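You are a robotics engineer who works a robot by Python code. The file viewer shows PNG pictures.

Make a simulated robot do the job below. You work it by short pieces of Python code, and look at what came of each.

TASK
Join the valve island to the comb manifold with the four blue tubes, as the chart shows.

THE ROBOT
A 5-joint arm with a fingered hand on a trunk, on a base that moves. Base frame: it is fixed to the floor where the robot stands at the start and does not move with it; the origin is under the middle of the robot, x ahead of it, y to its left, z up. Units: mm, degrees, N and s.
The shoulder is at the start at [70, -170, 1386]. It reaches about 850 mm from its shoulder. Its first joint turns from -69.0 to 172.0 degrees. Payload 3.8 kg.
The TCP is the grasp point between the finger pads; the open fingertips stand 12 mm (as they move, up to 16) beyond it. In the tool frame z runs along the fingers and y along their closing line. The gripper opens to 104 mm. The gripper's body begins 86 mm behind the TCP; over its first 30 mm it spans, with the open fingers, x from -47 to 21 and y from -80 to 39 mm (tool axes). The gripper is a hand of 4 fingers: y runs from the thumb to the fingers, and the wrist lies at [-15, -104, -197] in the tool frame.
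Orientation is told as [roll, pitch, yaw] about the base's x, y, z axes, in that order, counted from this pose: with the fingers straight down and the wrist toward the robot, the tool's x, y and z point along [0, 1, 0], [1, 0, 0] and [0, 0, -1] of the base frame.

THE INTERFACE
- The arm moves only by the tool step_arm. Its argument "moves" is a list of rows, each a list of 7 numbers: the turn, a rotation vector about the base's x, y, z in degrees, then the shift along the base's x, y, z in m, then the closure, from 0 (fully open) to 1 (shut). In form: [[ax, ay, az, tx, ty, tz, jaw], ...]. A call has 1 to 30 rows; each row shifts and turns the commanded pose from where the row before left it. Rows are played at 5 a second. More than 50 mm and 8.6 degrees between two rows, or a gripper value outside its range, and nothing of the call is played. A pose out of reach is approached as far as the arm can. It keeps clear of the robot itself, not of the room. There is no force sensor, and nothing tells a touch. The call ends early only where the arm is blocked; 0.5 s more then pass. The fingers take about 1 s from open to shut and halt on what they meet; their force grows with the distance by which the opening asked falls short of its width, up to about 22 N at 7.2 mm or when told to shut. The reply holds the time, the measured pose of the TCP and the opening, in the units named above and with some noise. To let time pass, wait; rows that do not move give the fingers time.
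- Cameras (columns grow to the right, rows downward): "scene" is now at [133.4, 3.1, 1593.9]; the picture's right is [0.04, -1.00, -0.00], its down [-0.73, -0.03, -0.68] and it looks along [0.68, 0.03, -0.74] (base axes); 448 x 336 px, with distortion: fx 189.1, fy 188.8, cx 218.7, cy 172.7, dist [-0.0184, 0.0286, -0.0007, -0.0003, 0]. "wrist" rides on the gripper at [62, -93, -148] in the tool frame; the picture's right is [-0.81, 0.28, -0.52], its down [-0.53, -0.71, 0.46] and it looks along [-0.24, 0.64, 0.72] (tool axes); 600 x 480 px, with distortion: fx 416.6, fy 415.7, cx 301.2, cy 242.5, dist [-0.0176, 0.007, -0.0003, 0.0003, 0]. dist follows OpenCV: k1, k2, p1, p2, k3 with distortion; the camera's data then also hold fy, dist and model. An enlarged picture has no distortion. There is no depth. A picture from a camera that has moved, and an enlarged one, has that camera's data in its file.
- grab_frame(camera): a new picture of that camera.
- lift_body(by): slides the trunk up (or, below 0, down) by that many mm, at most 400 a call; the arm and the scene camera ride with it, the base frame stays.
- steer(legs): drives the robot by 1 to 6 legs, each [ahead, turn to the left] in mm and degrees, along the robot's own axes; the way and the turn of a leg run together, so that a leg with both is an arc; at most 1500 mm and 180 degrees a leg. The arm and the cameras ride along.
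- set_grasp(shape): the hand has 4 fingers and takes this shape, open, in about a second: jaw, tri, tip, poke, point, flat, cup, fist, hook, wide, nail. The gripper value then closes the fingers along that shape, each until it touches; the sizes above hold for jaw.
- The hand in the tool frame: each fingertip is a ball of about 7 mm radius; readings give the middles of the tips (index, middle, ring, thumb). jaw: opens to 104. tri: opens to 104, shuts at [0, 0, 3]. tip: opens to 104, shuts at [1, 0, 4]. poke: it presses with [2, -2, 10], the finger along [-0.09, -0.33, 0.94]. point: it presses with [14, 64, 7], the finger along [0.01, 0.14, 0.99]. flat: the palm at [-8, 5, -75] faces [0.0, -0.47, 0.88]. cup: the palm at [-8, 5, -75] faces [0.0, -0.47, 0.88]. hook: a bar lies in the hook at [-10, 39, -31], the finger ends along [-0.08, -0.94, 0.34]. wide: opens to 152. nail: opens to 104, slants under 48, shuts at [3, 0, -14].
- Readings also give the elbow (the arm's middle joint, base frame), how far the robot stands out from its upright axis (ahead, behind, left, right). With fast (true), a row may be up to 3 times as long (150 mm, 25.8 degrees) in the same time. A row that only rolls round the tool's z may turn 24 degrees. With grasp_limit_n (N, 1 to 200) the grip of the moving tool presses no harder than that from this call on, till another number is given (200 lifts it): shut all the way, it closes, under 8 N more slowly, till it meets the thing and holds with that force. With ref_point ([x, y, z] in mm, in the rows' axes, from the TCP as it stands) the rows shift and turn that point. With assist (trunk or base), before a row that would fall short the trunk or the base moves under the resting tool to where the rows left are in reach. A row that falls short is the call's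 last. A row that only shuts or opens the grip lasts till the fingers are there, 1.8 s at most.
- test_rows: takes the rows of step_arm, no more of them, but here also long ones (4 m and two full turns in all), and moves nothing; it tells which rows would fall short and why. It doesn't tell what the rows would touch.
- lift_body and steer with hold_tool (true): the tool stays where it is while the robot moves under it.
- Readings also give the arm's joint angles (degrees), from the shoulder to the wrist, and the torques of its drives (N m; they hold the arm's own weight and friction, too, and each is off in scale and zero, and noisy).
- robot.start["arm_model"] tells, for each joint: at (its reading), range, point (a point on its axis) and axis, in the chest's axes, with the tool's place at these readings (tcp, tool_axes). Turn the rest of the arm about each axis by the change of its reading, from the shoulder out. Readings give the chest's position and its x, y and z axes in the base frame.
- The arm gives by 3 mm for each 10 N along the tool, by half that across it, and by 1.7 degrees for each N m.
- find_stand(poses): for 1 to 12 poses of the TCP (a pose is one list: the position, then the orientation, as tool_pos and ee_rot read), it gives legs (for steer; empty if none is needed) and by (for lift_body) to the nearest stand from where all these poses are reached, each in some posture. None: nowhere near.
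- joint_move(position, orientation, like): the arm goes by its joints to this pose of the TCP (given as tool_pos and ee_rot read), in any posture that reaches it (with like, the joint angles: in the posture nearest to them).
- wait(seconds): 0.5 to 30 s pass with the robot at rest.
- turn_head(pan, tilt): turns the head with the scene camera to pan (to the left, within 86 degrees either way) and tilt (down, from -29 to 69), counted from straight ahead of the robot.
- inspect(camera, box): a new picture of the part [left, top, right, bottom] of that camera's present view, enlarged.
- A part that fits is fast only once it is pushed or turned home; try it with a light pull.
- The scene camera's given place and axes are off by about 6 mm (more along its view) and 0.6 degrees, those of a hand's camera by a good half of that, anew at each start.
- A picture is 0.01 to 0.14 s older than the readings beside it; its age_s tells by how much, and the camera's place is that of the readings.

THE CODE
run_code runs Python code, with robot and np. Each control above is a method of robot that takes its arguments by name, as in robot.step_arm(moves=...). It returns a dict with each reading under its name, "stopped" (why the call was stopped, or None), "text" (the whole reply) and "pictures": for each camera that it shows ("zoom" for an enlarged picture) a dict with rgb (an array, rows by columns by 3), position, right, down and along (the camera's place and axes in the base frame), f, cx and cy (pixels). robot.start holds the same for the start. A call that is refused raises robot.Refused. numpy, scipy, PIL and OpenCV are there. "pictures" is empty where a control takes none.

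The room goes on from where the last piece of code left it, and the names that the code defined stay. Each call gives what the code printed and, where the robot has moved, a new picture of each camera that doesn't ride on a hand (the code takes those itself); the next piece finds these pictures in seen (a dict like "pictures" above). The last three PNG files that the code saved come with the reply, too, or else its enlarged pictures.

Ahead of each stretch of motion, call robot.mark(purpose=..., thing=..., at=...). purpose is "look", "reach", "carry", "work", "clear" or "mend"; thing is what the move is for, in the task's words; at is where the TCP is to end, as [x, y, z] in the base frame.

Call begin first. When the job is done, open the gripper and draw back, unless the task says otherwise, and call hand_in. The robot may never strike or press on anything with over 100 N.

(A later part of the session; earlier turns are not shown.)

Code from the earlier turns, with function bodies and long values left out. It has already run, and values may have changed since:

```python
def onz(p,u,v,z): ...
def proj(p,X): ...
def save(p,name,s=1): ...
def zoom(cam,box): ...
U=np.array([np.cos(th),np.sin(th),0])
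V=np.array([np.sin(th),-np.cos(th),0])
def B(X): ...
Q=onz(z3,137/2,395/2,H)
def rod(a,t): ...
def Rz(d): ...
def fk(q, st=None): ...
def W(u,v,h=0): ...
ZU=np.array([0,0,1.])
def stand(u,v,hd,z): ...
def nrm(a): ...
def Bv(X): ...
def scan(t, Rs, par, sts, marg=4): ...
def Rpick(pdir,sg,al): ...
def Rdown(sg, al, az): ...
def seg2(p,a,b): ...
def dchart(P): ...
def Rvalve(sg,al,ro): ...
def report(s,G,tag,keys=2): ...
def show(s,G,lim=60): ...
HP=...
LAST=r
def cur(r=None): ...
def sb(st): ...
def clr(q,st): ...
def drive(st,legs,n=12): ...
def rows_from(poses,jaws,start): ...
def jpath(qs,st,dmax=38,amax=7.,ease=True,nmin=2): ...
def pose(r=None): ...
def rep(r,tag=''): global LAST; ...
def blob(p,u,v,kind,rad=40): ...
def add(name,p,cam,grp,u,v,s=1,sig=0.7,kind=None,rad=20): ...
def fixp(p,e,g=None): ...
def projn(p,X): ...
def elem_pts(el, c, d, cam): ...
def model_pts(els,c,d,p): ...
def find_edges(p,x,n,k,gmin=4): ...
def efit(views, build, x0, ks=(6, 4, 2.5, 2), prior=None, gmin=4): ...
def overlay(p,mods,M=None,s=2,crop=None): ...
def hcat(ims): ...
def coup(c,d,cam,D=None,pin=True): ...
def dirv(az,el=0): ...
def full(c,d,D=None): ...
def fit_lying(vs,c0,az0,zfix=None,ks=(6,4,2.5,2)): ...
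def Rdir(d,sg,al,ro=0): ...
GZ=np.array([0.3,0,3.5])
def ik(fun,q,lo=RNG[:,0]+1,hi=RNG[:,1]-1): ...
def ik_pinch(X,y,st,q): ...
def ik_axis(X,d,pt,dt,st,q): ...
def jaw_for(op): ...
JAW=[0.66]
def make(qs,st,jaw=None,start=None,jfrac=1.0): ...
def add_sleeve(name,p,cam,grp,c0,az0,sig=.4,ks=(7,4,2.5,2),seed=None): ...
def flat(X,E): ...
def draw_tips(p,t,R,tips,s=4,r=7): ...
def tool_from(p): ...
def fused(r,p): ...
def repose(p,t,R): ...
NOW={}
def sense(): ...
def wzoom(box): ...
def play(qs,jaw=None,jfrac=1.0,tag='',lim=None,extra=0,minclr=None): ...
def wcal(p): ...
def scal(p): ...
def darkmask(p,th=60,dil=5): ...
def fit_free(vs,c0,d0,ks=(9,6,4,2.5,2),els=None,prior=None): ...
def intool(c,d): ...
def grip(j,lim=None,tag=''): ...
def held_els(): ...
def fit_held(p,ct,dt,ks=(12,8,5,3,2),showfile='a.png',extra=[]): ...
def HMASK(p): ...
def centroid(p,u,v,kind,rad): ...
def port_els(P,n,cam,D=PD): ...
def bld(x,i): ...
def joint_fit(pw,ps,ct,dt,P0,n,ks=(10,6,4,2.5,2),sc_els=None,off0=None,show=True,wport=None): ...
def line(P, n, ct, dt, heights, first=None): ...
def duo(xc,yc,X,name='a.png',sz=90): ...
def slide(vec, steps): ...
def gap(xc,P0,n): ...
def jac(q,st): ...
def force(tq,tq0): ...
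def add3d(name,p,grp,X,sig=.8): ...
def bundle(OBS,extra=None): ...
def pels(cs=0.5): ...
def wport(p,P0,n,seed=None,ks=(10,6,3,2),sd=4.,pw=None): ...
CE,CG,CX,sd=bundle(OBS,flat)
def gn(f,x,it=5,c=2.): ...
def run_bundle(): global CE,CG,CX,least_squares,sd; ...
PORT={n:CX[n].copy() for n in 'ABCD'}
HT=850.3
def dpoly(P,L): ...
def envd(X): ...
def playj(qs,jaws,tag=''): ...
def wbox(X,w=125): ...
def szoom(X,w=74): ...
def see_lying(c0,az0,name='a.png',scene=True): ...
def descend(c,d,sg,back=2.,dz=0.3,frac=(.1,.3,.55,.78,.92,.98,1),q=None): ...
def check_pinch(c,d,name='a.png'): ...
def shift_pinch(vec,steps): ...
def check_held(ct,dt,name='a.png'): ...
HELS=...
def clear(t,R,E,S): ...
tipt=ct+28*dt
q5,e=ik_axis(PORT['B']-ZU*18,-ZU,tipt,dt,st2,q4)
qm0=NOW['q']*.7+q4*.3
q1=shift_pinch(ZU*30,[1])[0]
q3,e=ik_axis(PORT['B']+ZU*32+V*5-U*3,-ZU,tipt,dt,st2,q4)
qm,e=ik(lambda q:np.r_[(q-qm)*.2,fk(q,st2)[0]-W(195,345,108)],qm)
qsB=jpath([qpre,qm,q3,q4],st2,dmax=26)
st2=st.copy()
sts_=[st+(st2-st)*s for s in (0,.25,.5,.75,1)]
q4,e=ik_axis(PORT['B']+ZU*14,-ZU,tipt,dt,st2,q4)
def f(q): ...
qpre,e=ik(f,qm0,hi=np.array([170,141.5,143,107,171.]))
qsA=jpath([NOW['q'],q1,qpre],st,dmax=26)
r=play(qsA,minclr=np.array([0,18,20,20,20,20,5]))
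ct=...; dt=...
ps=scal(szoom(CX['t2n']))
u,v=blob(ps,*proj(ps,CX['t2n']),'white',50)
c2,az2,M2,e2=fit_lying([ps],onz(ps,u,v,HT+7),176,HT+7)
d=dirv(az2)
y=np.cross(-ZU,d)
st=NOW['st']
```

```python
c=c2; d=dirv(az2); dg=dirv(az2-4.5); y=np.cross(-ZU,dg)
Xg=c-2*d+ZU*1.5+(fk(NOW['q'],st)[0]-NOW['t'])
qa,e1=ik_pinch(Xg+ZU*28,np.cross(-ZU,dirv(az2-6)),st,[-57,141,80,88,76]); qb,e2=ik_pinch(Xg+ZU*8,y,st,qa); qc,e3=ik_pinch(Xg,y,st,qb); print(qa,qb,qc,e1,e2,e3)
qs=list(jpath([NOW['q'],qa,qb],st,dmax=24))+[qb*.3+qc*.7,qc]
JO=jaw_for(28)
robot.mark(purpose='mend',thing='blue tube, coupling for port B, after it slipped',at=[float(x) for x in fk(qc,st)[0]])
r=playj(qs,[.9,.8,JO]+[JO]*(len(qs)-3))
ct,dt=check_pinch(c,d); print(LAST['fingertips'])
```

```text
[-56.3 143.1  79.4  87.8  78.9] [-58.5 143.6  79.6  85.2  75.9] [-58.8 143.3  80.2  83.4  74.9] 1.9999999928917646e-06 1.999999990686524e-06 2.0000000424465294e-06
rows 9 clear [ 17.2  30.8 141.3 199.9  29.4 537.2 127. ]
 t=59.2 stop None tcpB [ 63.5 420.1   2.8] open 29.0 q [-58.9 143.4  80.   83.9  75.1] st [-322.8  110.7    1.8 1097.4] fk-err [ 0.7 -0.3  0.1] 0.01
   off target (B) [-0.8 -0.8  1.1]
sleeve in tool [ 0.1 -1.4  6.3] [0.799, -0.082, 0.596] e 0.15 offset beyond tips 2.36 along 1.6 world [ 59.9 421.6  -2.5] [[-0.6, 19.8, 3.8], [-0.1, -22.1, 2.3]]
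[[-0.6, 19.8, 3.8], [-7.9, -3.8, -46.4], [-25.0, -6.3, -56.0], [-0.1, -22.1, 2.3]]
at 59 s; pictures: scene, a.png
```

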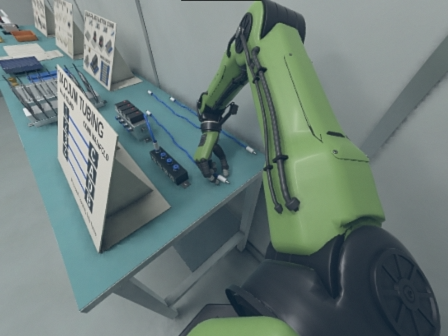

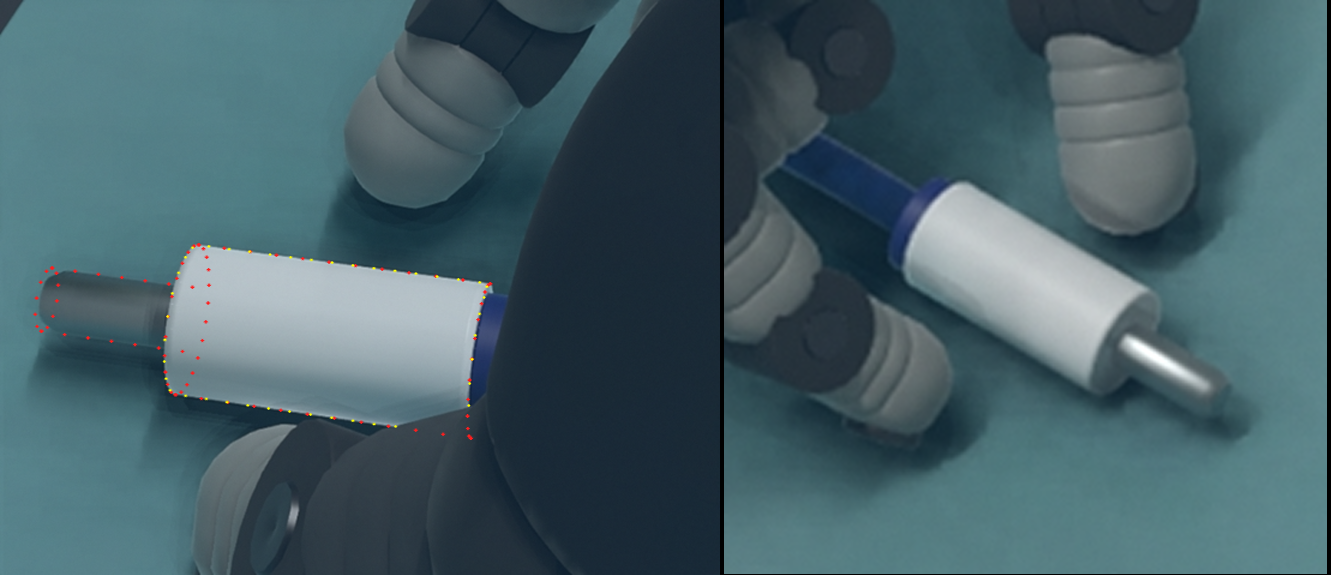

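```python
st=NOW['st']; qs=shift_pinch(-ZU*1.0-NOW['R'][:,1]*.8,[1])
rows=make(qs,st,None,fk(NOW['q'],st)[:2])+[[0,0,0,0,0,0,1.0]]
r=robot.step_arm(moves=rows,grasp_limit_n=10); JAW[0]=1.; rep(r); sense(); print(LAST['fingertips'])
ct,dt=check_held(ct-np.array([-dt[2],0,dt[0]])*1,dt)
```

```text
t=60.3 stop None tcpB [ 64.8 421.8   1.4] open 12.2 q [-59.1 143.4  79.5  84.1  75. ] st [-322.9  110.9    1.8 1097.3] fk-err [ 0.7 -0.4  1. ] 0.16
[[0.9, 12.9, 3.7], [-7.9, -3.8, -46.4], [-25.0, -6.3, -56.0], [1.7, -15.0, 2.6]]
sleeve in tool [0.8 0.  7. ] [0.796, -0.071, 0.602] e 0.08 n 48 offset beyond tips 2.52 along 2.5
at 60 s; pictures: scene, a.png
```

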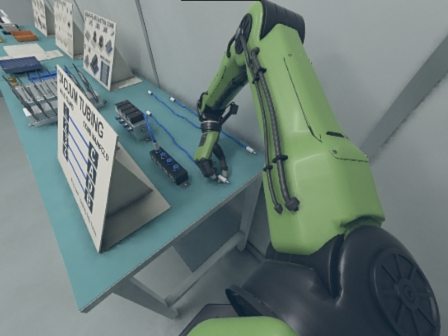

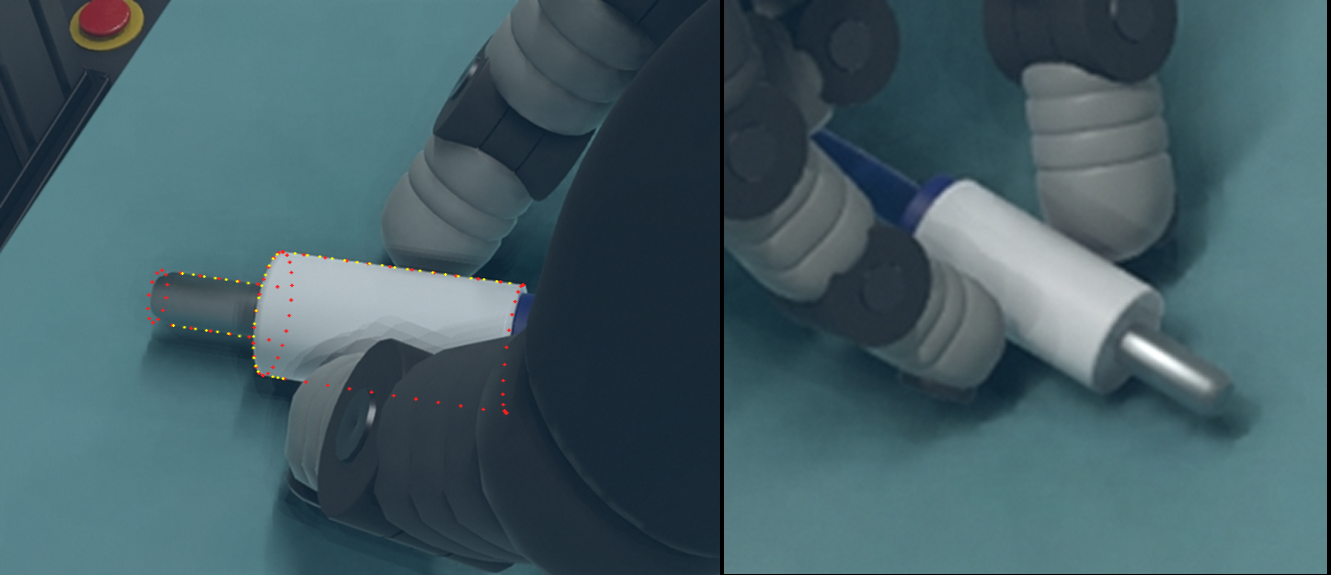

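```python
robot.mark(purpose='carry',thing='blue tube to comb port B',at=[float(x) for x in fk(q4,st2)[0]])
r=play(shift_pinch(ZU*16,[.15,.55,1])); print(LAST['fingertips'])
ct,dt=check_held(ct,dt)
```

```text
rows 3 clear [ 19.5  73.5 142.6 198.8  31.  534.5 127.1]
 t=61.4 stop None tcpB [ 65.3 421.8  16.1] open 9.1 q [-58.4 143.8  78.6  87.4  76.8] st [-322.6  110.8    1.8 1097.3] fk-err [-0.4 -0.7  1.2] 0.05
   off target (B) [-0.4 -0.3 -1. ]
[[0.8, 10.6, 4.9], [-8.3, -2.9, -53.6], [-26.0, -5.9, -62.6], [0.4, -12.7, 2.4]]
sleeve in tool [0.  0.6 7.5] [0.802, -0.092, 0.591] e 0.17 n 47 offset beyond tips 3.36 along 2.1
at 61 s; pictures: scene, a.png
```

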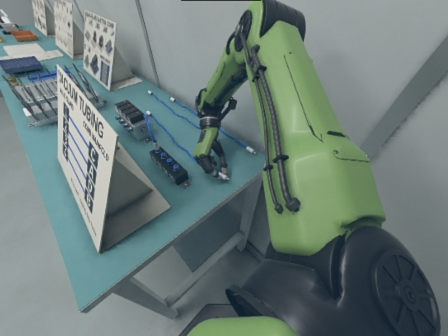

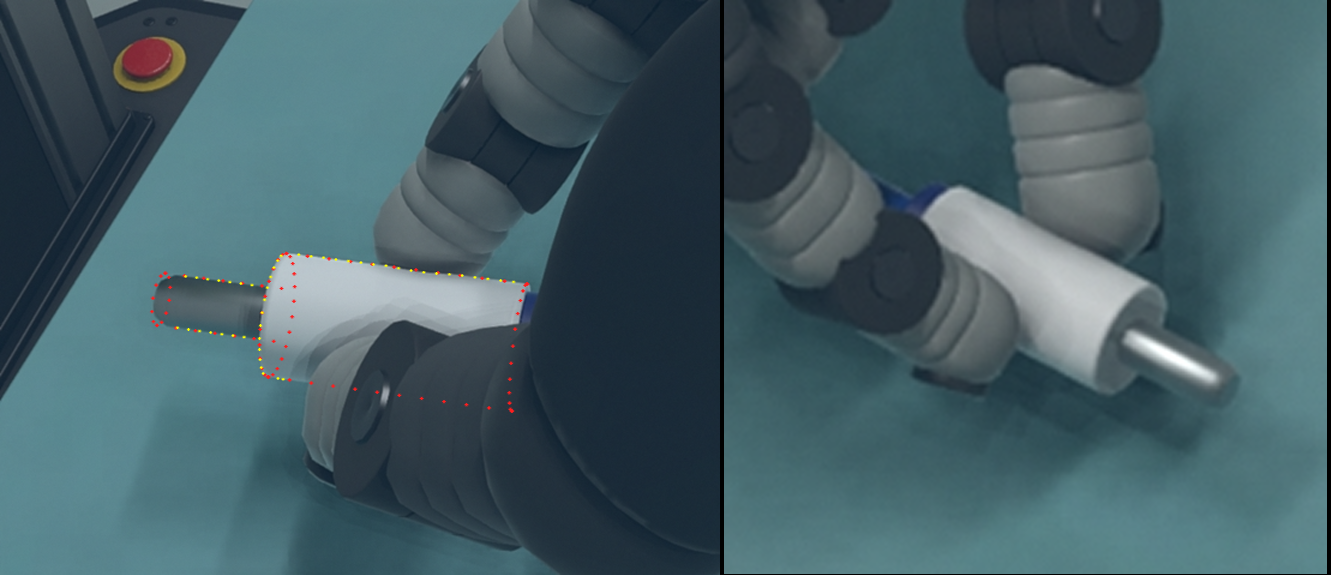

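```python
st=NOW['st'].copy(); st2=st.copy(); st2[2]+=18.3; sts_=[st+(st2-st)*s for s in (0,.25,.5,.75,1)]; tipt=ct+28*dt
q4,e=ik_axis(PORT['B']+ZU*14,-ZU,tipt,dt,st2,q4); print(q4,clr(q4,st2))
qm0=NOW['q']*.8+q4*.2
def f(q): 
    cc=np.array([clr(q,s) for s in sts_]); t,R,P=fk(q,st2); b=B(t); b0=B(fk(q,st)[0])
    return np.r_[(q-qm0)*[1,1,1,1,.4]*.2,np.maximum(np.array([50,27,40,30,40,30,10])-cc,0).ravel()*2,max(325-b[1],0)*.3,(b[2]-90)*.3,max(75-b0[0],0)]
qpre,e=ik(f,qm0,hi=np.array([170,143.5,143,108,171.])); print(qpre,np.array([clr(qpre,s) for s in sts_]).min(0),B(fk(qpre,st)[0]),B(fk(qpre,st2)[0]),Bv(Q+fk(qpre,st2)[1]@dt))
qsA=jpath([NOW['q'],qpre],st,dmax=24)
r=play(qsA,minclr=np.array([0,18,20,20,20,20,5]))
if r and not r['stopped'] and LAST['fingertips'][0][1]-LAST['fingertips'][3][1]>17:
    r=robot.steer(legs=[[0,18.3]]); rep(r); sense(); print(LAST['fingertips'])
    ct,dt=check_held(ct,dt); save(zoom('scene',[160,70,320,190]),'b.png',2.5)
```

```text
[-30.6 108.8  75.9  86.8   1.9] [107.7  39.1 128.9 146.7  60.2 499.8  42.7]
[-50.8 139.4  71.8 103.1  63.4] [117.2  26.8  58.8 114.9  64.5 396.6   9.9] [ 74.9 451.1  93.6] [161.6 309.1  93.6] [-0.8  0.6 -0.1]
rows 6 clear [ 38.7  26.8 150.8 202.9  40.  535.5 128.2]
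 t=63.2 stop None tcpB [ 74.1 451.4  94.8] open 7.7 q [-50.6 139.4  71.7 103.4  63.6] st [-322.5  110.     1.8 1095.1] fk-err [ 0.6  1.3 -1. ] 0.08
   off target (B) [ 0.1 -0.1  0.9]
 t=65.5 stop None tcpB [163.  306.8  92.7] open 8.0 q [-50.6 139.4  71.8 103.3  63.6] st [-322.5  110.1   20.3 1095.1] fk-err [-0.5  0.6  0.8] 0.25
[[0.8, 10.6, 4.9], [-8.3, -2.9, -56.0], [-24.7, -4.6, -64.2], [2.3, -13.4, 3.1]]
sleeve in tool [0.6 0.6 7.9] [0.823, -0.014, 0.568] e 0.22 n 49 offset beyond tips 3.39 along 2.8
at 66 s; pictures: scene, a.png, b.png
```

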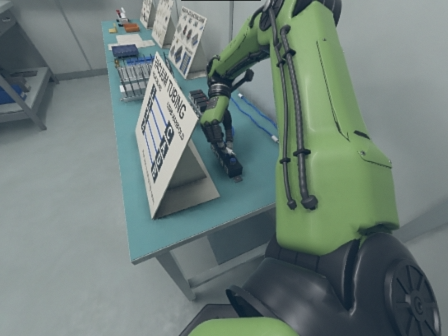

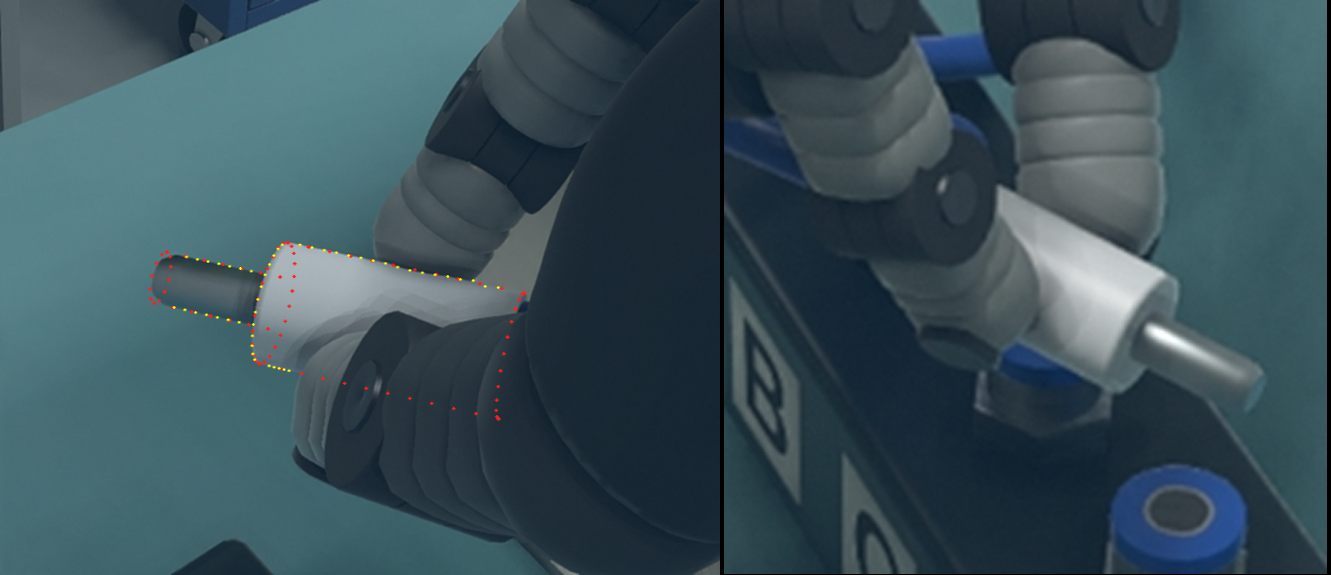

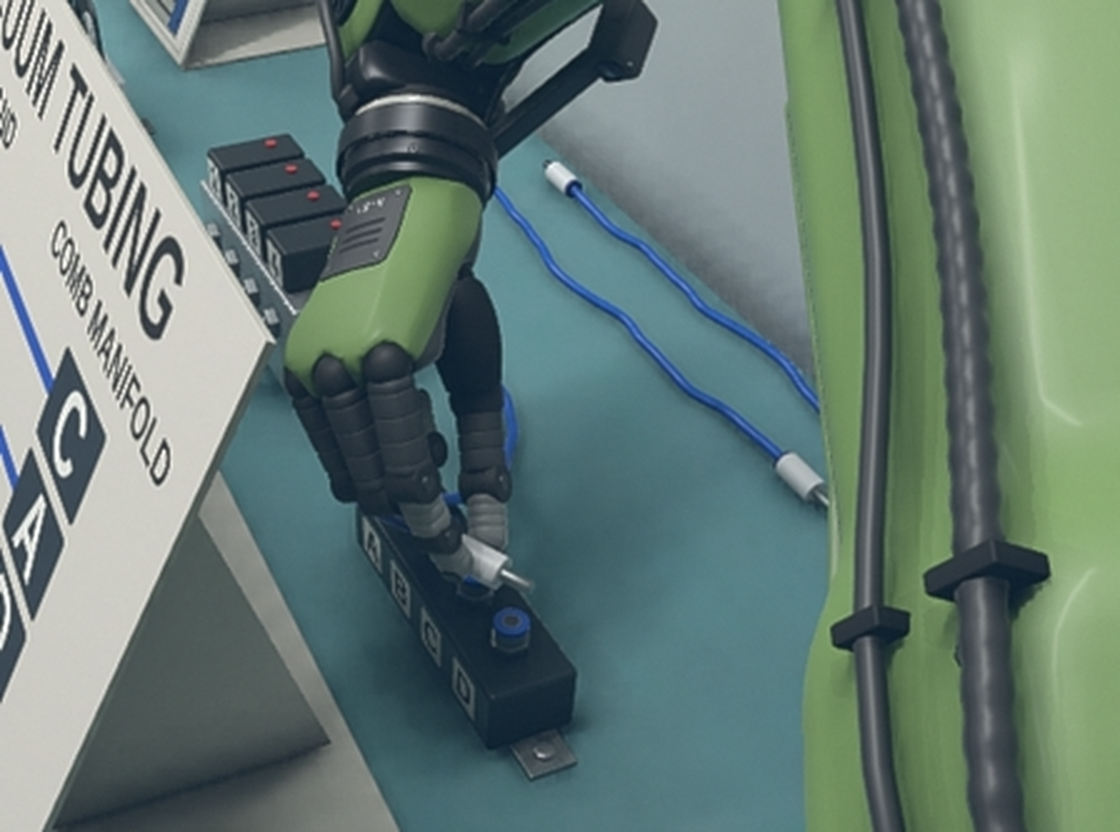

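```python
st=NOW['st']; tipt=ct+28*dt
q4,e=ik_axis(PORT['B']+ZU*14,-ZU,tipt,dt,st,q4)
q3,e=ik_axis(PORT['B']+ZU*32+V*5-U*3,-ZU,tipt,dt,st,q4)
qm=(NOW['q']+q3)/2; qm,e=ik(lambda q:np.r_[(q-qm)*.2,fk(q,st)[0]-W(192,350,108)],qm)
qsB=jpath([NOW['q'],qm,q3,q4],st,dmax=24,amax=6.5)
print([B(fk(k,st)[0]+fk(k,st)[1]@tipt)[2].round() for k in qsB])
r=play(qsB,minclr=np.array([0,18,20,20,20,20,3])); print(LAST['fingertips'])
def align(ct,dt,P0,n,scene=True,name='a.png',ks=(10,6,4,2.5,2),kp=(14,9,5,3,2),se=None,off0=(0,0),box=[160,240,360,400]):
    xc=wzoom(box); pw=wcal(xc); pw['mask']=HMASK(pw); c0=NOW['t']+NOW['R']@ct; d0=NOW['R']@dt
    c1,d1,M,e=fit_free([pw],c0,d0,ks,els=HELS,prior=lambda a,b:np.r_[(a-c0)*.15,(b-d0)*10]); tip=c1+28*d1
    Pw,e2,M2,els=wport(xc,P0,n,ks=kp,pw=pw); a,b=intool(c1,d1); sg=np.sign(b[0])
    out=dict(ct=a,dt=b,P=Pw,Pj=Pw,tip=tip,pic=xc)
    print('wrist: tip-port',Bv(Q+tip-Pw).round(2).tolist(),'axis',Bv(Q+d1).round(3).tolist(),'port',B(Pw),'e %.2f %.2f'%(e,e2),'held',a,'delta %.1f'%((a-GZ)@np.array([-b[2]*sg,0,b[0]*sg])))
    ims=[overlay(pw,[(els,Pw,n),full(c1,d1)],None,1.5)]
    if scene:
        ps=scal(szoom(P0)); R_,D_=ps['right'],ps['down']; cs=nrm(ps['position']-Pw)@n; sp=pels(cs)+([('rim',3.5,0,0,340,18)] if cs>.3 else [])
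        oP,M3,e3=efit([ps],lambda x,i:(sp,Pw+R_*x[0]+D_*x[1],n),off0,ks=(5,3,2,1.5),prior=lambda x:x*.05)
        se=se or [('side',3,19,26,8),('rim',2.6,27.6,-60,60,5)]
        oC,M4,e4=efit([ps],lambda x,i:(se,c1+R_*x[0]+D_*x[1],d1),oP,ks=(3,2,1.5,1.5),gmin=2,prior=lambda x:(x-oP)*.2)
        ry=nrm(Pw-pw['position']); g=np.array([ry@R_,ry@D_]); w=np.array([1,.3]); k=((oP-oC)*w)@g/((g*w)@g); out['Pj']=Pw+ry*k*.8
        print('scene: off port',oP.round(2).tolist(),'pin',oC.round(2).tolist(),'e %.2f %.2f'%(e3,e4),'g',g.round(2).tolist(),'k %.2f'%k,'joint tip-port',Bv(Q+tip-out['Pj']).round(2).tolist())
        ims.append(overlay(ps,[(se,c1+R_*oC[0]+D_*oC[1],d1),(sp,Pw+R_*oP[0]+D_*oP[1],n)],None,7,718)[:,120:598])
    save(hcat(ims),name); return out
J=align(ct,dt,PORT['B'],ZU); save(zoom('scene',[160,70,320,190]),'b.png',2.5)
```

```text
[np.float64(84.0), np.float64(84.0), np.float64(84.0), np.float64(83.0), np.float64(82.0), np.float64(82.0), np.float64(81.0), np.float64(80.0), np.float64(80.0), np.float64(81.0), np.float64(82.0), np.float64(83.0), np.float64(84.0), np.float64(84.0), np.float64(78.0), np.float64(63.0), np.float64(56.0)]
rows 17 clear [108.8  50.1  61.5 117.2  58.5 397.1  10.9]
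 t=70.2 stop None tcpB [230.  333.1  90.6] open 8.0 q [-32.6 111.3  74.   89.8  -5.5] st [-322.5  110.1   20.3 1095.1] fk-err [ 0.8 -0.1  0.1] 0.11
   off target (B) [-0.2 -1.   1. ]
[[0.8, 10.6, 4.9], [-8.3, -2.9, -56.0], [-24.7, -4.6, -64.2], [2.3, -13.4, 3.1]]
wrist: tip-port [-2.39, 6.31, 16.66] axis [-0.114, 0.145, -0.983] port [231.  326.   40.5] e 0.12 0.10 held [1.5 0.4 7.5] delta 3.1
scene: off port [1.65, 1.28] pin [3.7, 1.86] e 0.51 0.33 g [-0.8, 0.6] k 2.05 joint tip-port [-2.26, 7.81, 17.32]
at 72 s; pictures: scene, a.png, b.png
```

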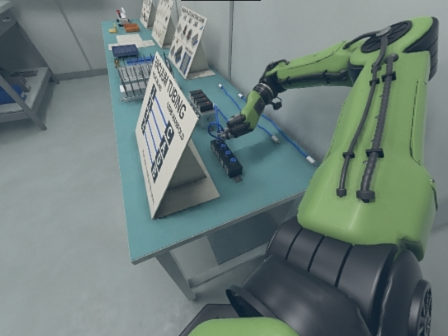

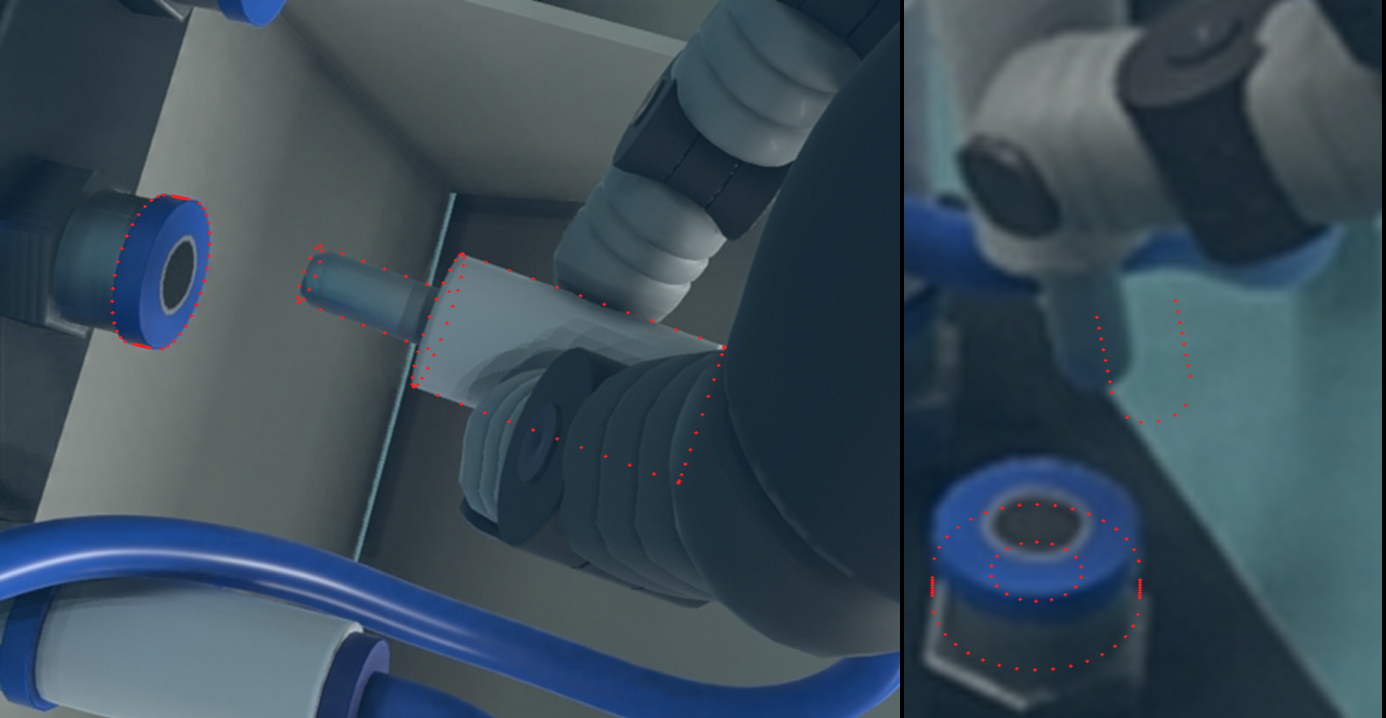

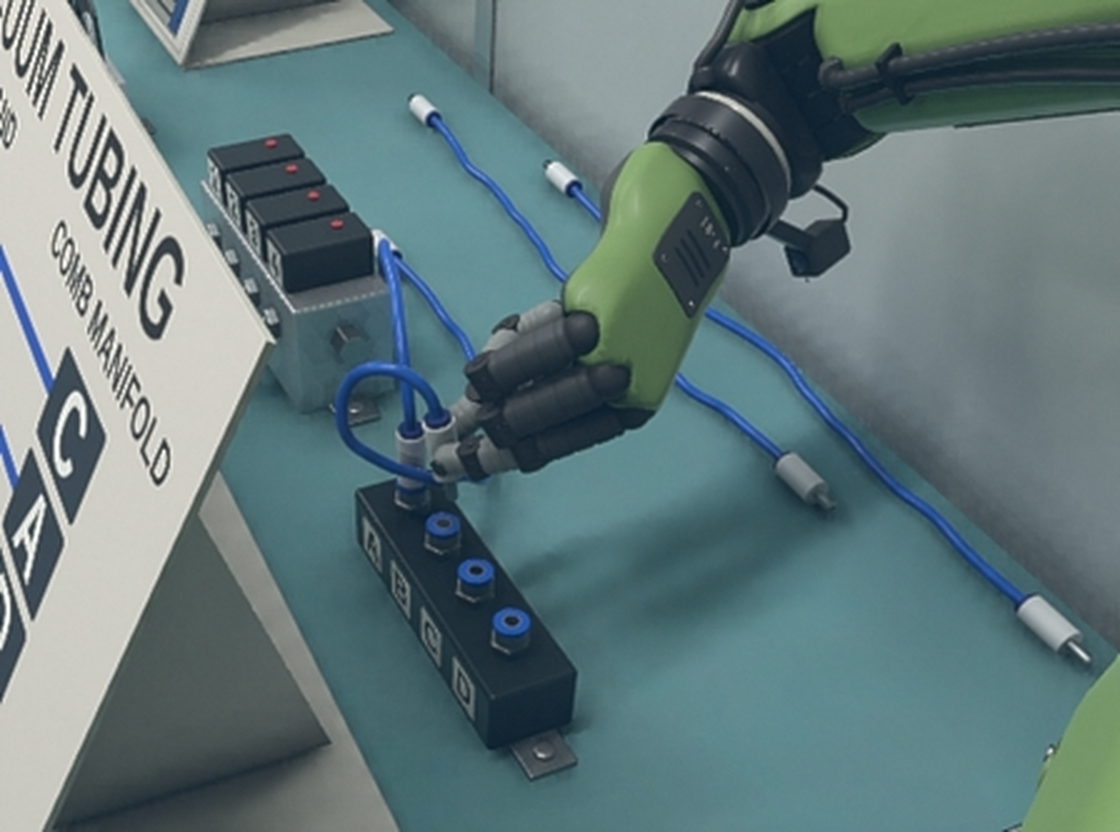

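```python
ct,dt=J['ct'],J['dt']; tipt=ct+28*dt; st=NOW['st']
def Dv(a,b,c_): return nrm(U*a+V*b+ZU*c_)
qa,e=ik_axis(W(222,340,100),Dv(-.25,.05,-1),tipt,dt,st,NOW['q']); print(qa,e,clr(qa,st))
for X,dd in (((185,365,135),(-.6,-.1,-.8)),((185,375,120),(-.7,-.2,-.7)),((180,365,120),(-.7,-.1,-.7)),((185,360,140),(-.5,-.25,-.8))):
    qb,e=ik_axis(W(*X),Dv(*dd),tipt,dt,st,qa); print(X,dd,qb,round(e,2),clr(qb,st))
```

```text
[-23.2 106.3  72.9  93.5   9.2] 4.1201040495756295e-06 [141.2  31.4 146.3 160.  105.7 509.1  58.9]
(185, 365, 135) (-0.6, -0.1, -0.8) [-12.2  97.2  68.4 101.5  40.1] 0.0 [155.6   4.5 165.9 197.4 142.2 538.9 103. ]
(185, 375, 120) (-0.7, -0.2, -0.7) [-11.2  92.3  65.8 100.7  48.4] 0.0 [132.5 -14.3 185.3 195.3 134.3 546.5  98.3]
(180, 365, 120) (-0.7, -0.1, -0.7) [-14.6  97.   68.8  99.5  46.7] 0.0 [149.    6.  167.4 194.4 128.7 536.7  90.6]
(185, 360, 140) (-0.5, -0.25, -0.8) [ -4.9  88.4  67.6 103.8  37.6] 0.0 [121.1  -5.8 177.  198.2 138.7 546.7 105. ]
at 72 s; pictures: none, as the robot has not moved
```

```python
def f(q):
    t,R,P=fk(q,st); cc=clr(q,st); a=Bv(Q+R@dt)
    return np.r_[(B(t+R@tipt)-[185,380,135])*.5,(a-nrm(np.array([-.7,-.05,-.65])))*60,np.maximum(np.array([40,27,40,30,40,30,25])-cc,0)*4]
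qb,e=ik(f,qa,hi=np.array([170,143.5,143,109,171.])); t,R,P=fk(qb,st); print(qb,B(t+R@tipt),Bv(Q+R@dt).round(2).tolist(),clr(qb,st))
qa,e=ik_axis(W(222,338,100),Dv(-.25,.12,-1),tipt,dt,st,NOW['q'])
qs=jpath([NOW['q'],qa,qb],st,dmax=24,amax=6.5)
r=play(qs,minclr=np.array([0,20,20,20,20,20,3])); print(LAST['fingertips'])
save(zoom('scene',[150,60,310,180]),'b.png',2.5); save(NOW['w'],'a.png',1.5)
```

```text
[-20.  107.6  67.6  98.7  50.2] [188.2 370.6 135.1] [-0.75, 0.05, -0.65] [174.3  26.9 151.2 193.1 147.6 520.3  84.9]
rows 10 clear [119.4  26.9 133.8 145.7  68.6 491.5  41.1]
 t=74.6 stop None tcpB [209.9 375.1 158.4] open 0.0 q [-20.2 107.5  67.3  99.   50. ] st [-322.4  109.9   20.3 1095.1] fk-err [-0.6  0.4  0.4] 0.11
   off target (B) [-0.7  1.1 -1.2]
[[1.2, 4.8, 4.4], [-8.4, -3.4, -56.7], [-25.1, -6.9, -63.3], [-0.3, -4.5, 3.2]]
at 75 s; pictures: scene, b.png, a.png
```

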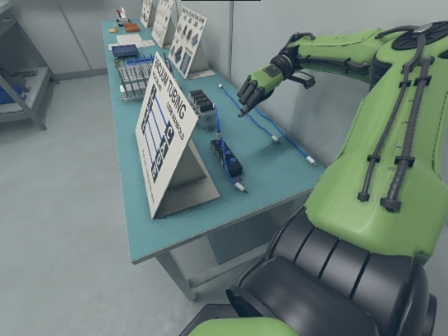

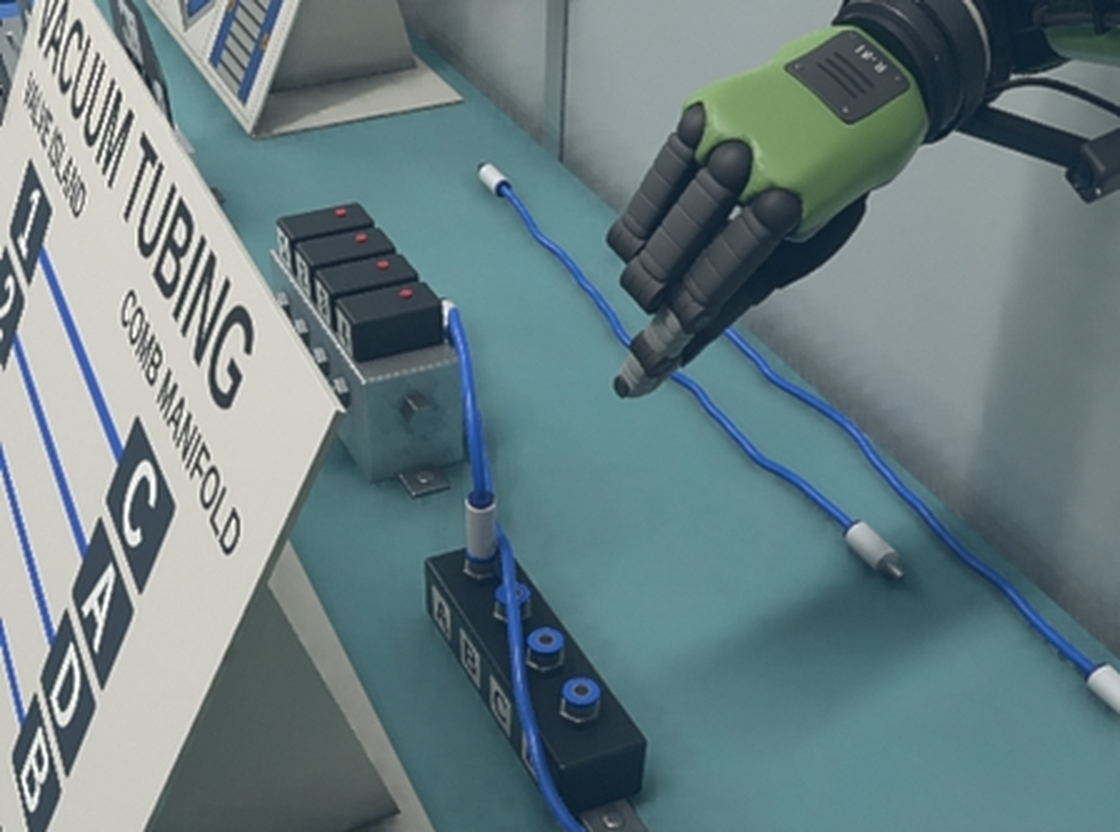

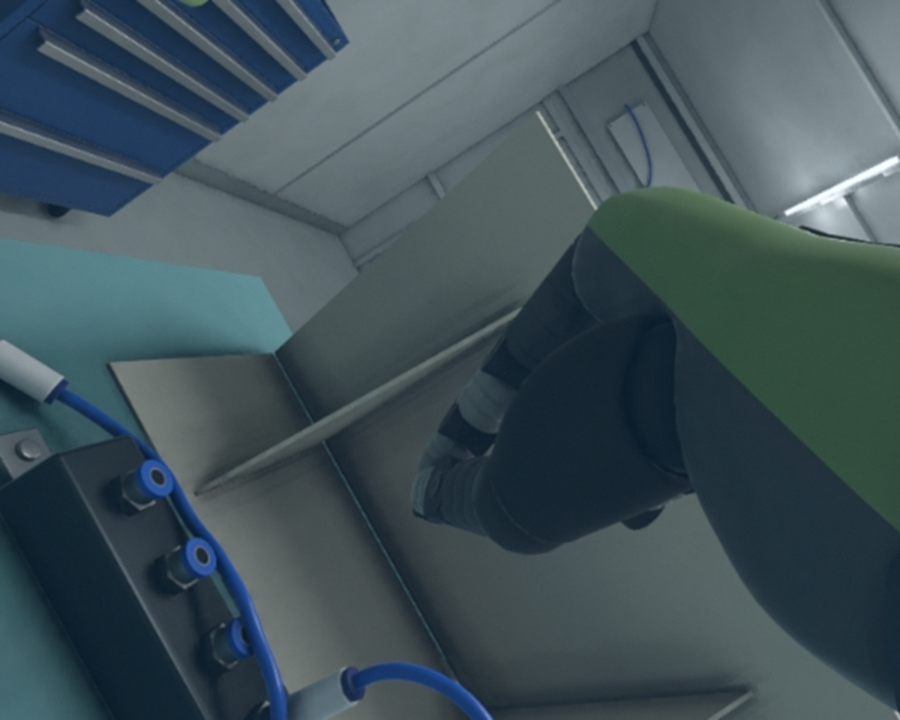

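```python
MISHAPS=['tube 2 near end slipped at lift-off','tube 2 near end fell ~10 cm onto the bench while freeing a loop']
robot.mark(purpose='mend',thing='blue tube, coupling for port B, after it fell',at=[float(x) for x in W(90,295,0)])
r=robot.set_grasp(shape='nail'); rep(r); JAW[0]=0.; sense(); print(r['text'])
ys=zoom('scene',[195,135,285,203]); save(ys,'a.png',2.5); save(zoom('scene',[220,65,294,121]),'b.png',2.5); save(NOW['w'],'c.png',1.5)
```

```text
t=75.5 stop None tcpB [209.9 375.1 158.4] open 91.6 q [-20.2 107.5  67.3  99.   49.9] st [-322.4  110.    20.3 1095.1] fk-err [-0.4  0.3  0.4] 0.04
time: 75.5
tool_pos: [738.3, -84.5, 1018.4]
ee_rot: [-24.9, -28.1, 152.8]
opening: 91.6
shape: nail
fingertips: [[-0.4, 57.0, 1.9], [-7.9, -4.2, -50.2], [-24.8, -6.9, -56.9], [0.0, -56.0, 1.7]]
joint angles: [-20.2, 107.5, 0.0, 67.3, 0.0, 99.0, 49.9]
joint torques: [6.72, 16.26, 0.88, -1.1, 0.25, 0.24, 0.13]
elbow: [605.3, -331.4, 1182.4]
trunk travel left (down, up): [-548.0, 392.0]
robot x, y, heading: [143.1, -110.9, 49.4]
stands out: [436.0, 272.0, 309.0, 677.0]
chest position: [144.2, -109.7, 1095.1]
chest axes: [[0.6533, 0.7571, 0.0], [-0.7571, 0.6533, 0.0003], [0.0002, -0.0002, 1.0]]
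head pan, tilt: [-44.0, 48.0]
at 77 s; pictures: scene, a.png, b.png, c.png
```

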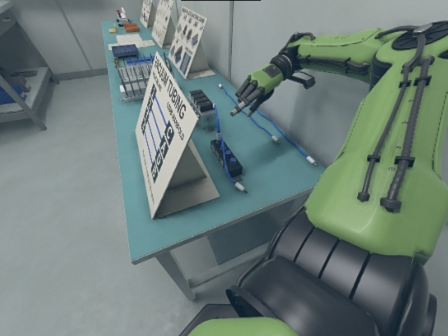

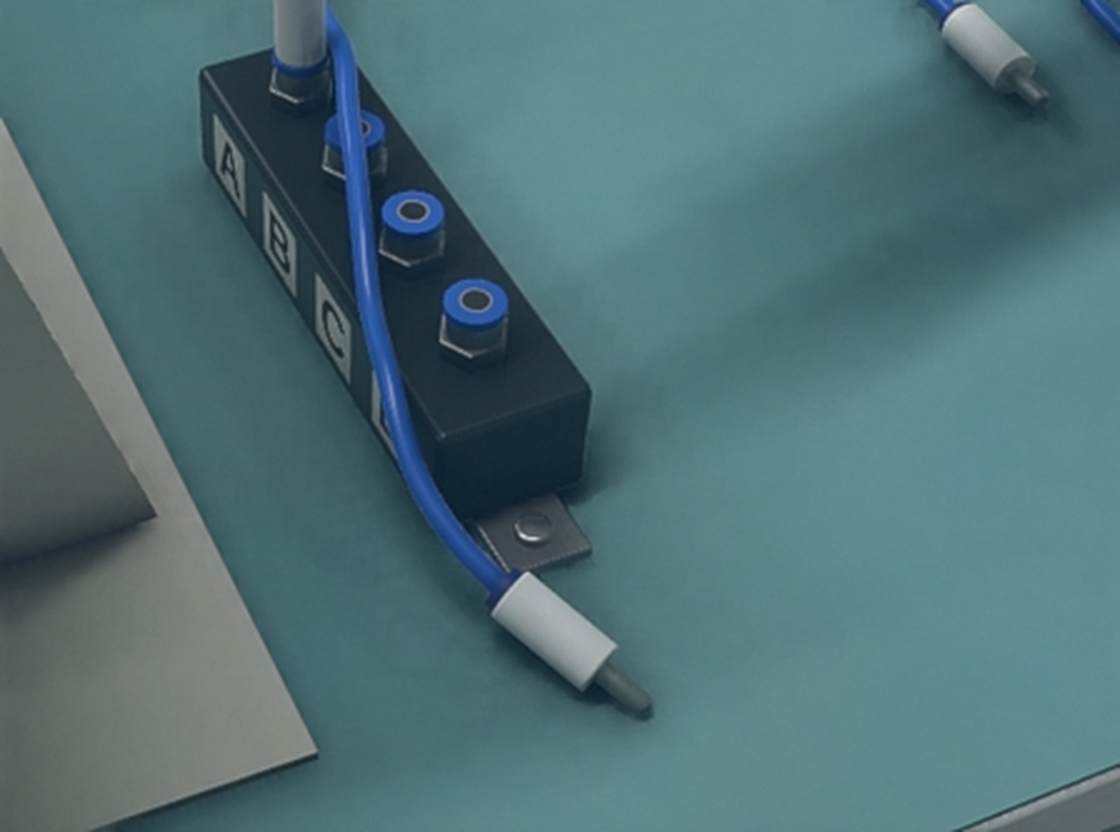

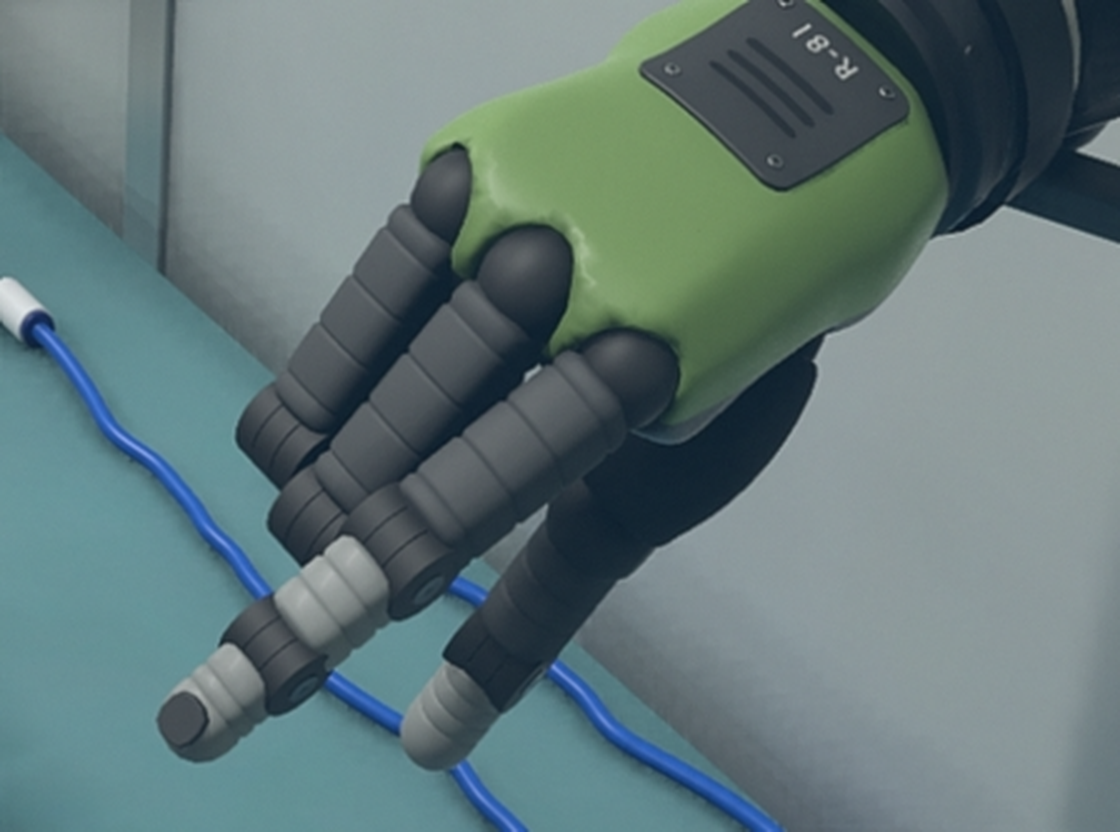

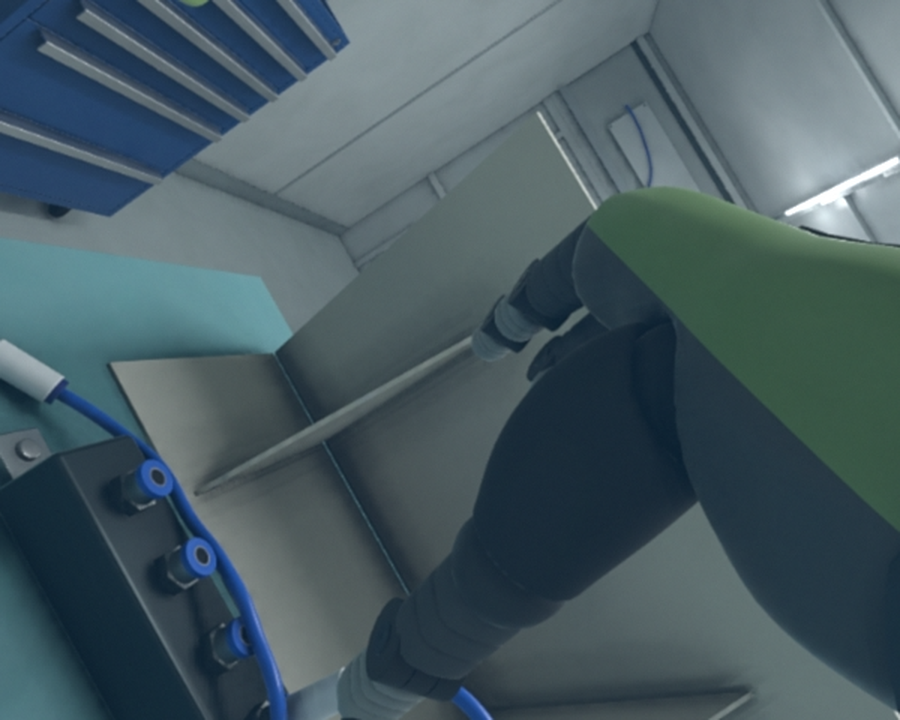

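```python
ps=scal(zoom('scene',[215,168,265,205])); pw=wcal(wzoom([0,200,100,280])); pw['ks']=2
u,v=blob(ps,*proj(ps,onz(scal(ys),553/2.5,632/2.5,HT+10)),'white',70); c0=onz(ps,u,v,HT+10)
c,d,M,e=fit_free([ps,pw],c0,nrm(dirv(192)-.2*ZU),(14,9,6,4,2.5,2)); print(B(c),Bv(Q+d).round(3).tolist(),e,'tip h',(c+28*d)[2]-HT)
save(hcat([overlay(ps,[full(c,d)],M[0],1.4),overlay(pw,[full(c,d)],M[1],1)]),'a.png')
def Rtilt(d,sg,al,ro=0):
    dh=nrm(d*[1,1,0]); pit=np.degrees(np.arcsin(-d[2])); return rod(d,np.radians(ro))@Rpick(dh,sg,al-pit)
sbn=sb(NOW['st']); als=np.arange(6,50,2.)
grid=[(sbn[0],sbn[1],hd,z) for hd in range(8,34,2) for z in (sbn[3],1170,1240)]
GE=np.array(grid,float); stE=np.array([stand(*g) for g in grid])
s=scan(c,np.array([Rtilt(d,1,a) for a in als]),als,stE); show(s,GE)
```

```text
[ 88.  315.8   0. ] [-0.865, 0.431, -0.255] 0.24328658489957022 tip h 2.6188226466015294
    [-322  110    8 1170] par 15 [-52 139 108  42  43] clr 22(4) elb [ 18 460 444]
at 80 s; pictures: a.png
```

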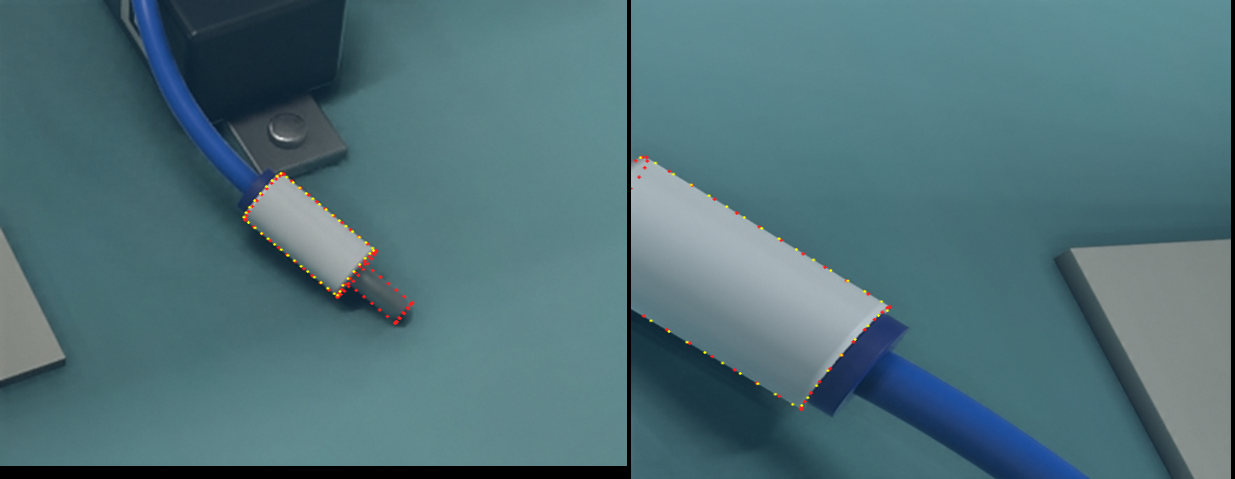

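```python
grid=[(sbn[0],sbn[1],hd,z) for hd in (8,12,16,20.3,24,28) for z in (sbn[3],1170,1240)]
GE=np.array(grid,float); stE=np.array([stand(*g) for g in grid]); als=np.arange(8,56,2.)
for ro in (0,-8,-15,8):
  for yw in (0,-8,-15):
    s=scan(c,np.array([Rz(yw)@Rtilt(d,1,a,ro) for a in als]),als,stE,marg=2.5)
    if len(s): print('roll',ro,'yaw',yw); show(s[s[:,7]>0],GE,8)
```

```text
roll 0 yaw 0
    [-322  110    8 1170] par 15 [-52 139 108  42  43] clr 22(4) elb [ 18 460 444]
roll 0 yaw -8
    [-322  110    8 1170] par 16 [-51 136 109  38  49] clr 18(4) elb [  9 473 441]
    [-322  110   12 1170] par 36 [-58 141  97  57  63] clr 9(4) elb [ 61 421 423]
roll 0 yaw -15
    [-322  110    8 1095] par 34 [-45 142 102  58  71] clr 5(4) elb [  8 447 401]
    [-322  110    8 1170] par 18 [-50 134 110  36  55] clr 15(4) elb [  2 483 439]
    [-322  110   12 1095] par 49 [-53 141  93  73  79] clr 2(4) elb [ 49 422 373]
    [-322  110   12 1170] par 35 [-56 137  99  53  67] clr 5(4) elb [ 47 442 422]
    [-322  110   16 1170] par 48 [-62 136  90  66  73] clr 2(4) elb [ 77 417 398]
    [-322  110   16 1240] par 26 [-62 127 101  39  55] clr 10(4) elb [ 53 461 449]
roll -8 yaw 0
    [-322  110    8 1095] par 20 [-45 139 103  62  49] clr 13(4) elb [  1 461 396]
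    [-322  110   12 1170] par 23 [-56 135  99  57  45] clr 11(4) elb [ 44 449 419]
roll -8 yaw -8
    [-322  110    8 1095] par 22 [-43 136 104  59  56] clr 12(4) elb [ -9 475 392]
    [-322  110   12 1095] par 40 [-51 139  94  74  65] clr 4(4) elb [ 42 432 373]
    [-322  110   12 1170] par 24 [-54 131 100  54  50] clr 12(4) elb [ 29 469 416]
    [-322  110   16 1170] par 39 [-61 134  91  67  59] clr 5(4) elb [ 71 427 398]
    [-322  110   16 1240] par 11 [-59 117 103  39  34] clr 20(4) elb [ 16 504 433]
roll -8 yaw -15
    [-322  110    8 1095] par 25 [-42 134 104  57  62] clr 8(4) elb [-17 486 388]
    [-322  110   12 1095] par 40 [-49 135  95  70  70] clr 2(4) elb [ 28 454 371]
    [-322  110   12 1170] par 25 [-53 128 101  51  56] clr 8(4) elb [ 18 483 413]
    [-322  110   16 1170] par 39 [-59 130  93  63  63] clr 2(4) elb [ 56 450 397]
    [-322  110   16 1240] par 14 [-58 115 104  37  41] clr 17(4) elb [ 10 510 431]
roll -15 yaw 0
    [-322  110   12 1095] par 29 [-50 137  95  75  51] clr 3(4) elb [ 34 446 371]
    [-322  110   16 1170] par 28 [-60 131  92  68  44] clr 3(4) elb [ 63 441 396]
    [-322  110   20 1240] par 11 [-63 115  95  54  27] clr 16(4) elb [ 39 486 418]
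roll -15 yaw -8
    [-322  110    8 1095] par 13 [-41 127 105  58  47] clr 18(4) elb [-38 515 370]
    [-322  110   12 1095] par 30 [-48 132  96  71  57] clr 8(4) elb [ 17 469 366]
    [-322  110   12 1170] par 12 [-51 121 102  53  39] clr 19(4) elb [ -7 514 396]
    [-322  110   16 1170] par 28 [-57 126  94  65  49] clr 8(4) elb [ 45 466 393]
    [-322  110   20 1240] par 15 [-62 112  96  52  34] clr 16(4) elb [ 30 495 415]
roll -15 yaw -15
    [-322  110    8 1095] par 17 [-40 126 105  57  54] clr 14(4) elb [-42 520 367]
    [-322  110   12 1095] par 32 [-46 129  97  69  62] clr 4(4) elb [  6 484 361]
    [-322  110   12 1170] par 16 [-50 119 103  51  46] clr 15(4) elb [-13 520 393]
    [-322  110   16 1095] par 45 [-52 130  90  80  68] clr 0(4) elb [ 45 453 344]
    [-322  110   16 1170] par 30 [-56 123  95  62  54] clr 5(4) elb [ 32 482 389]
    [-322  110   20 1170] par 42 [-61 123  88  73  60] clr 0(4) elb [ 67 449 374]
    [-322  110   20 1240] par 18 [-60 110  96  50  40] clr 12(4) elb [ 21 503 412]
roll 8 yaw -8
    [-322  110   12 1240] par 20 [-61 137 108  27  52] clr 18(4) elb [ 56 441 473]
roll 8 yaw -15
    [-322  110    8 1170] par 28 [-53 144 107  39  68] clr 9(4) elb [ 33 433 451]
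    [-322  110   12 1170] par 45 [-60 144  95  57  78] clr 3(4) elb [ 70 405 420]
    [-322  110   12 1240] par 19 [-60 133 110  22  55] clr 15(4) elb [ 44 458 471]
at 80 s; pictures: none, as the robot has not moved
```

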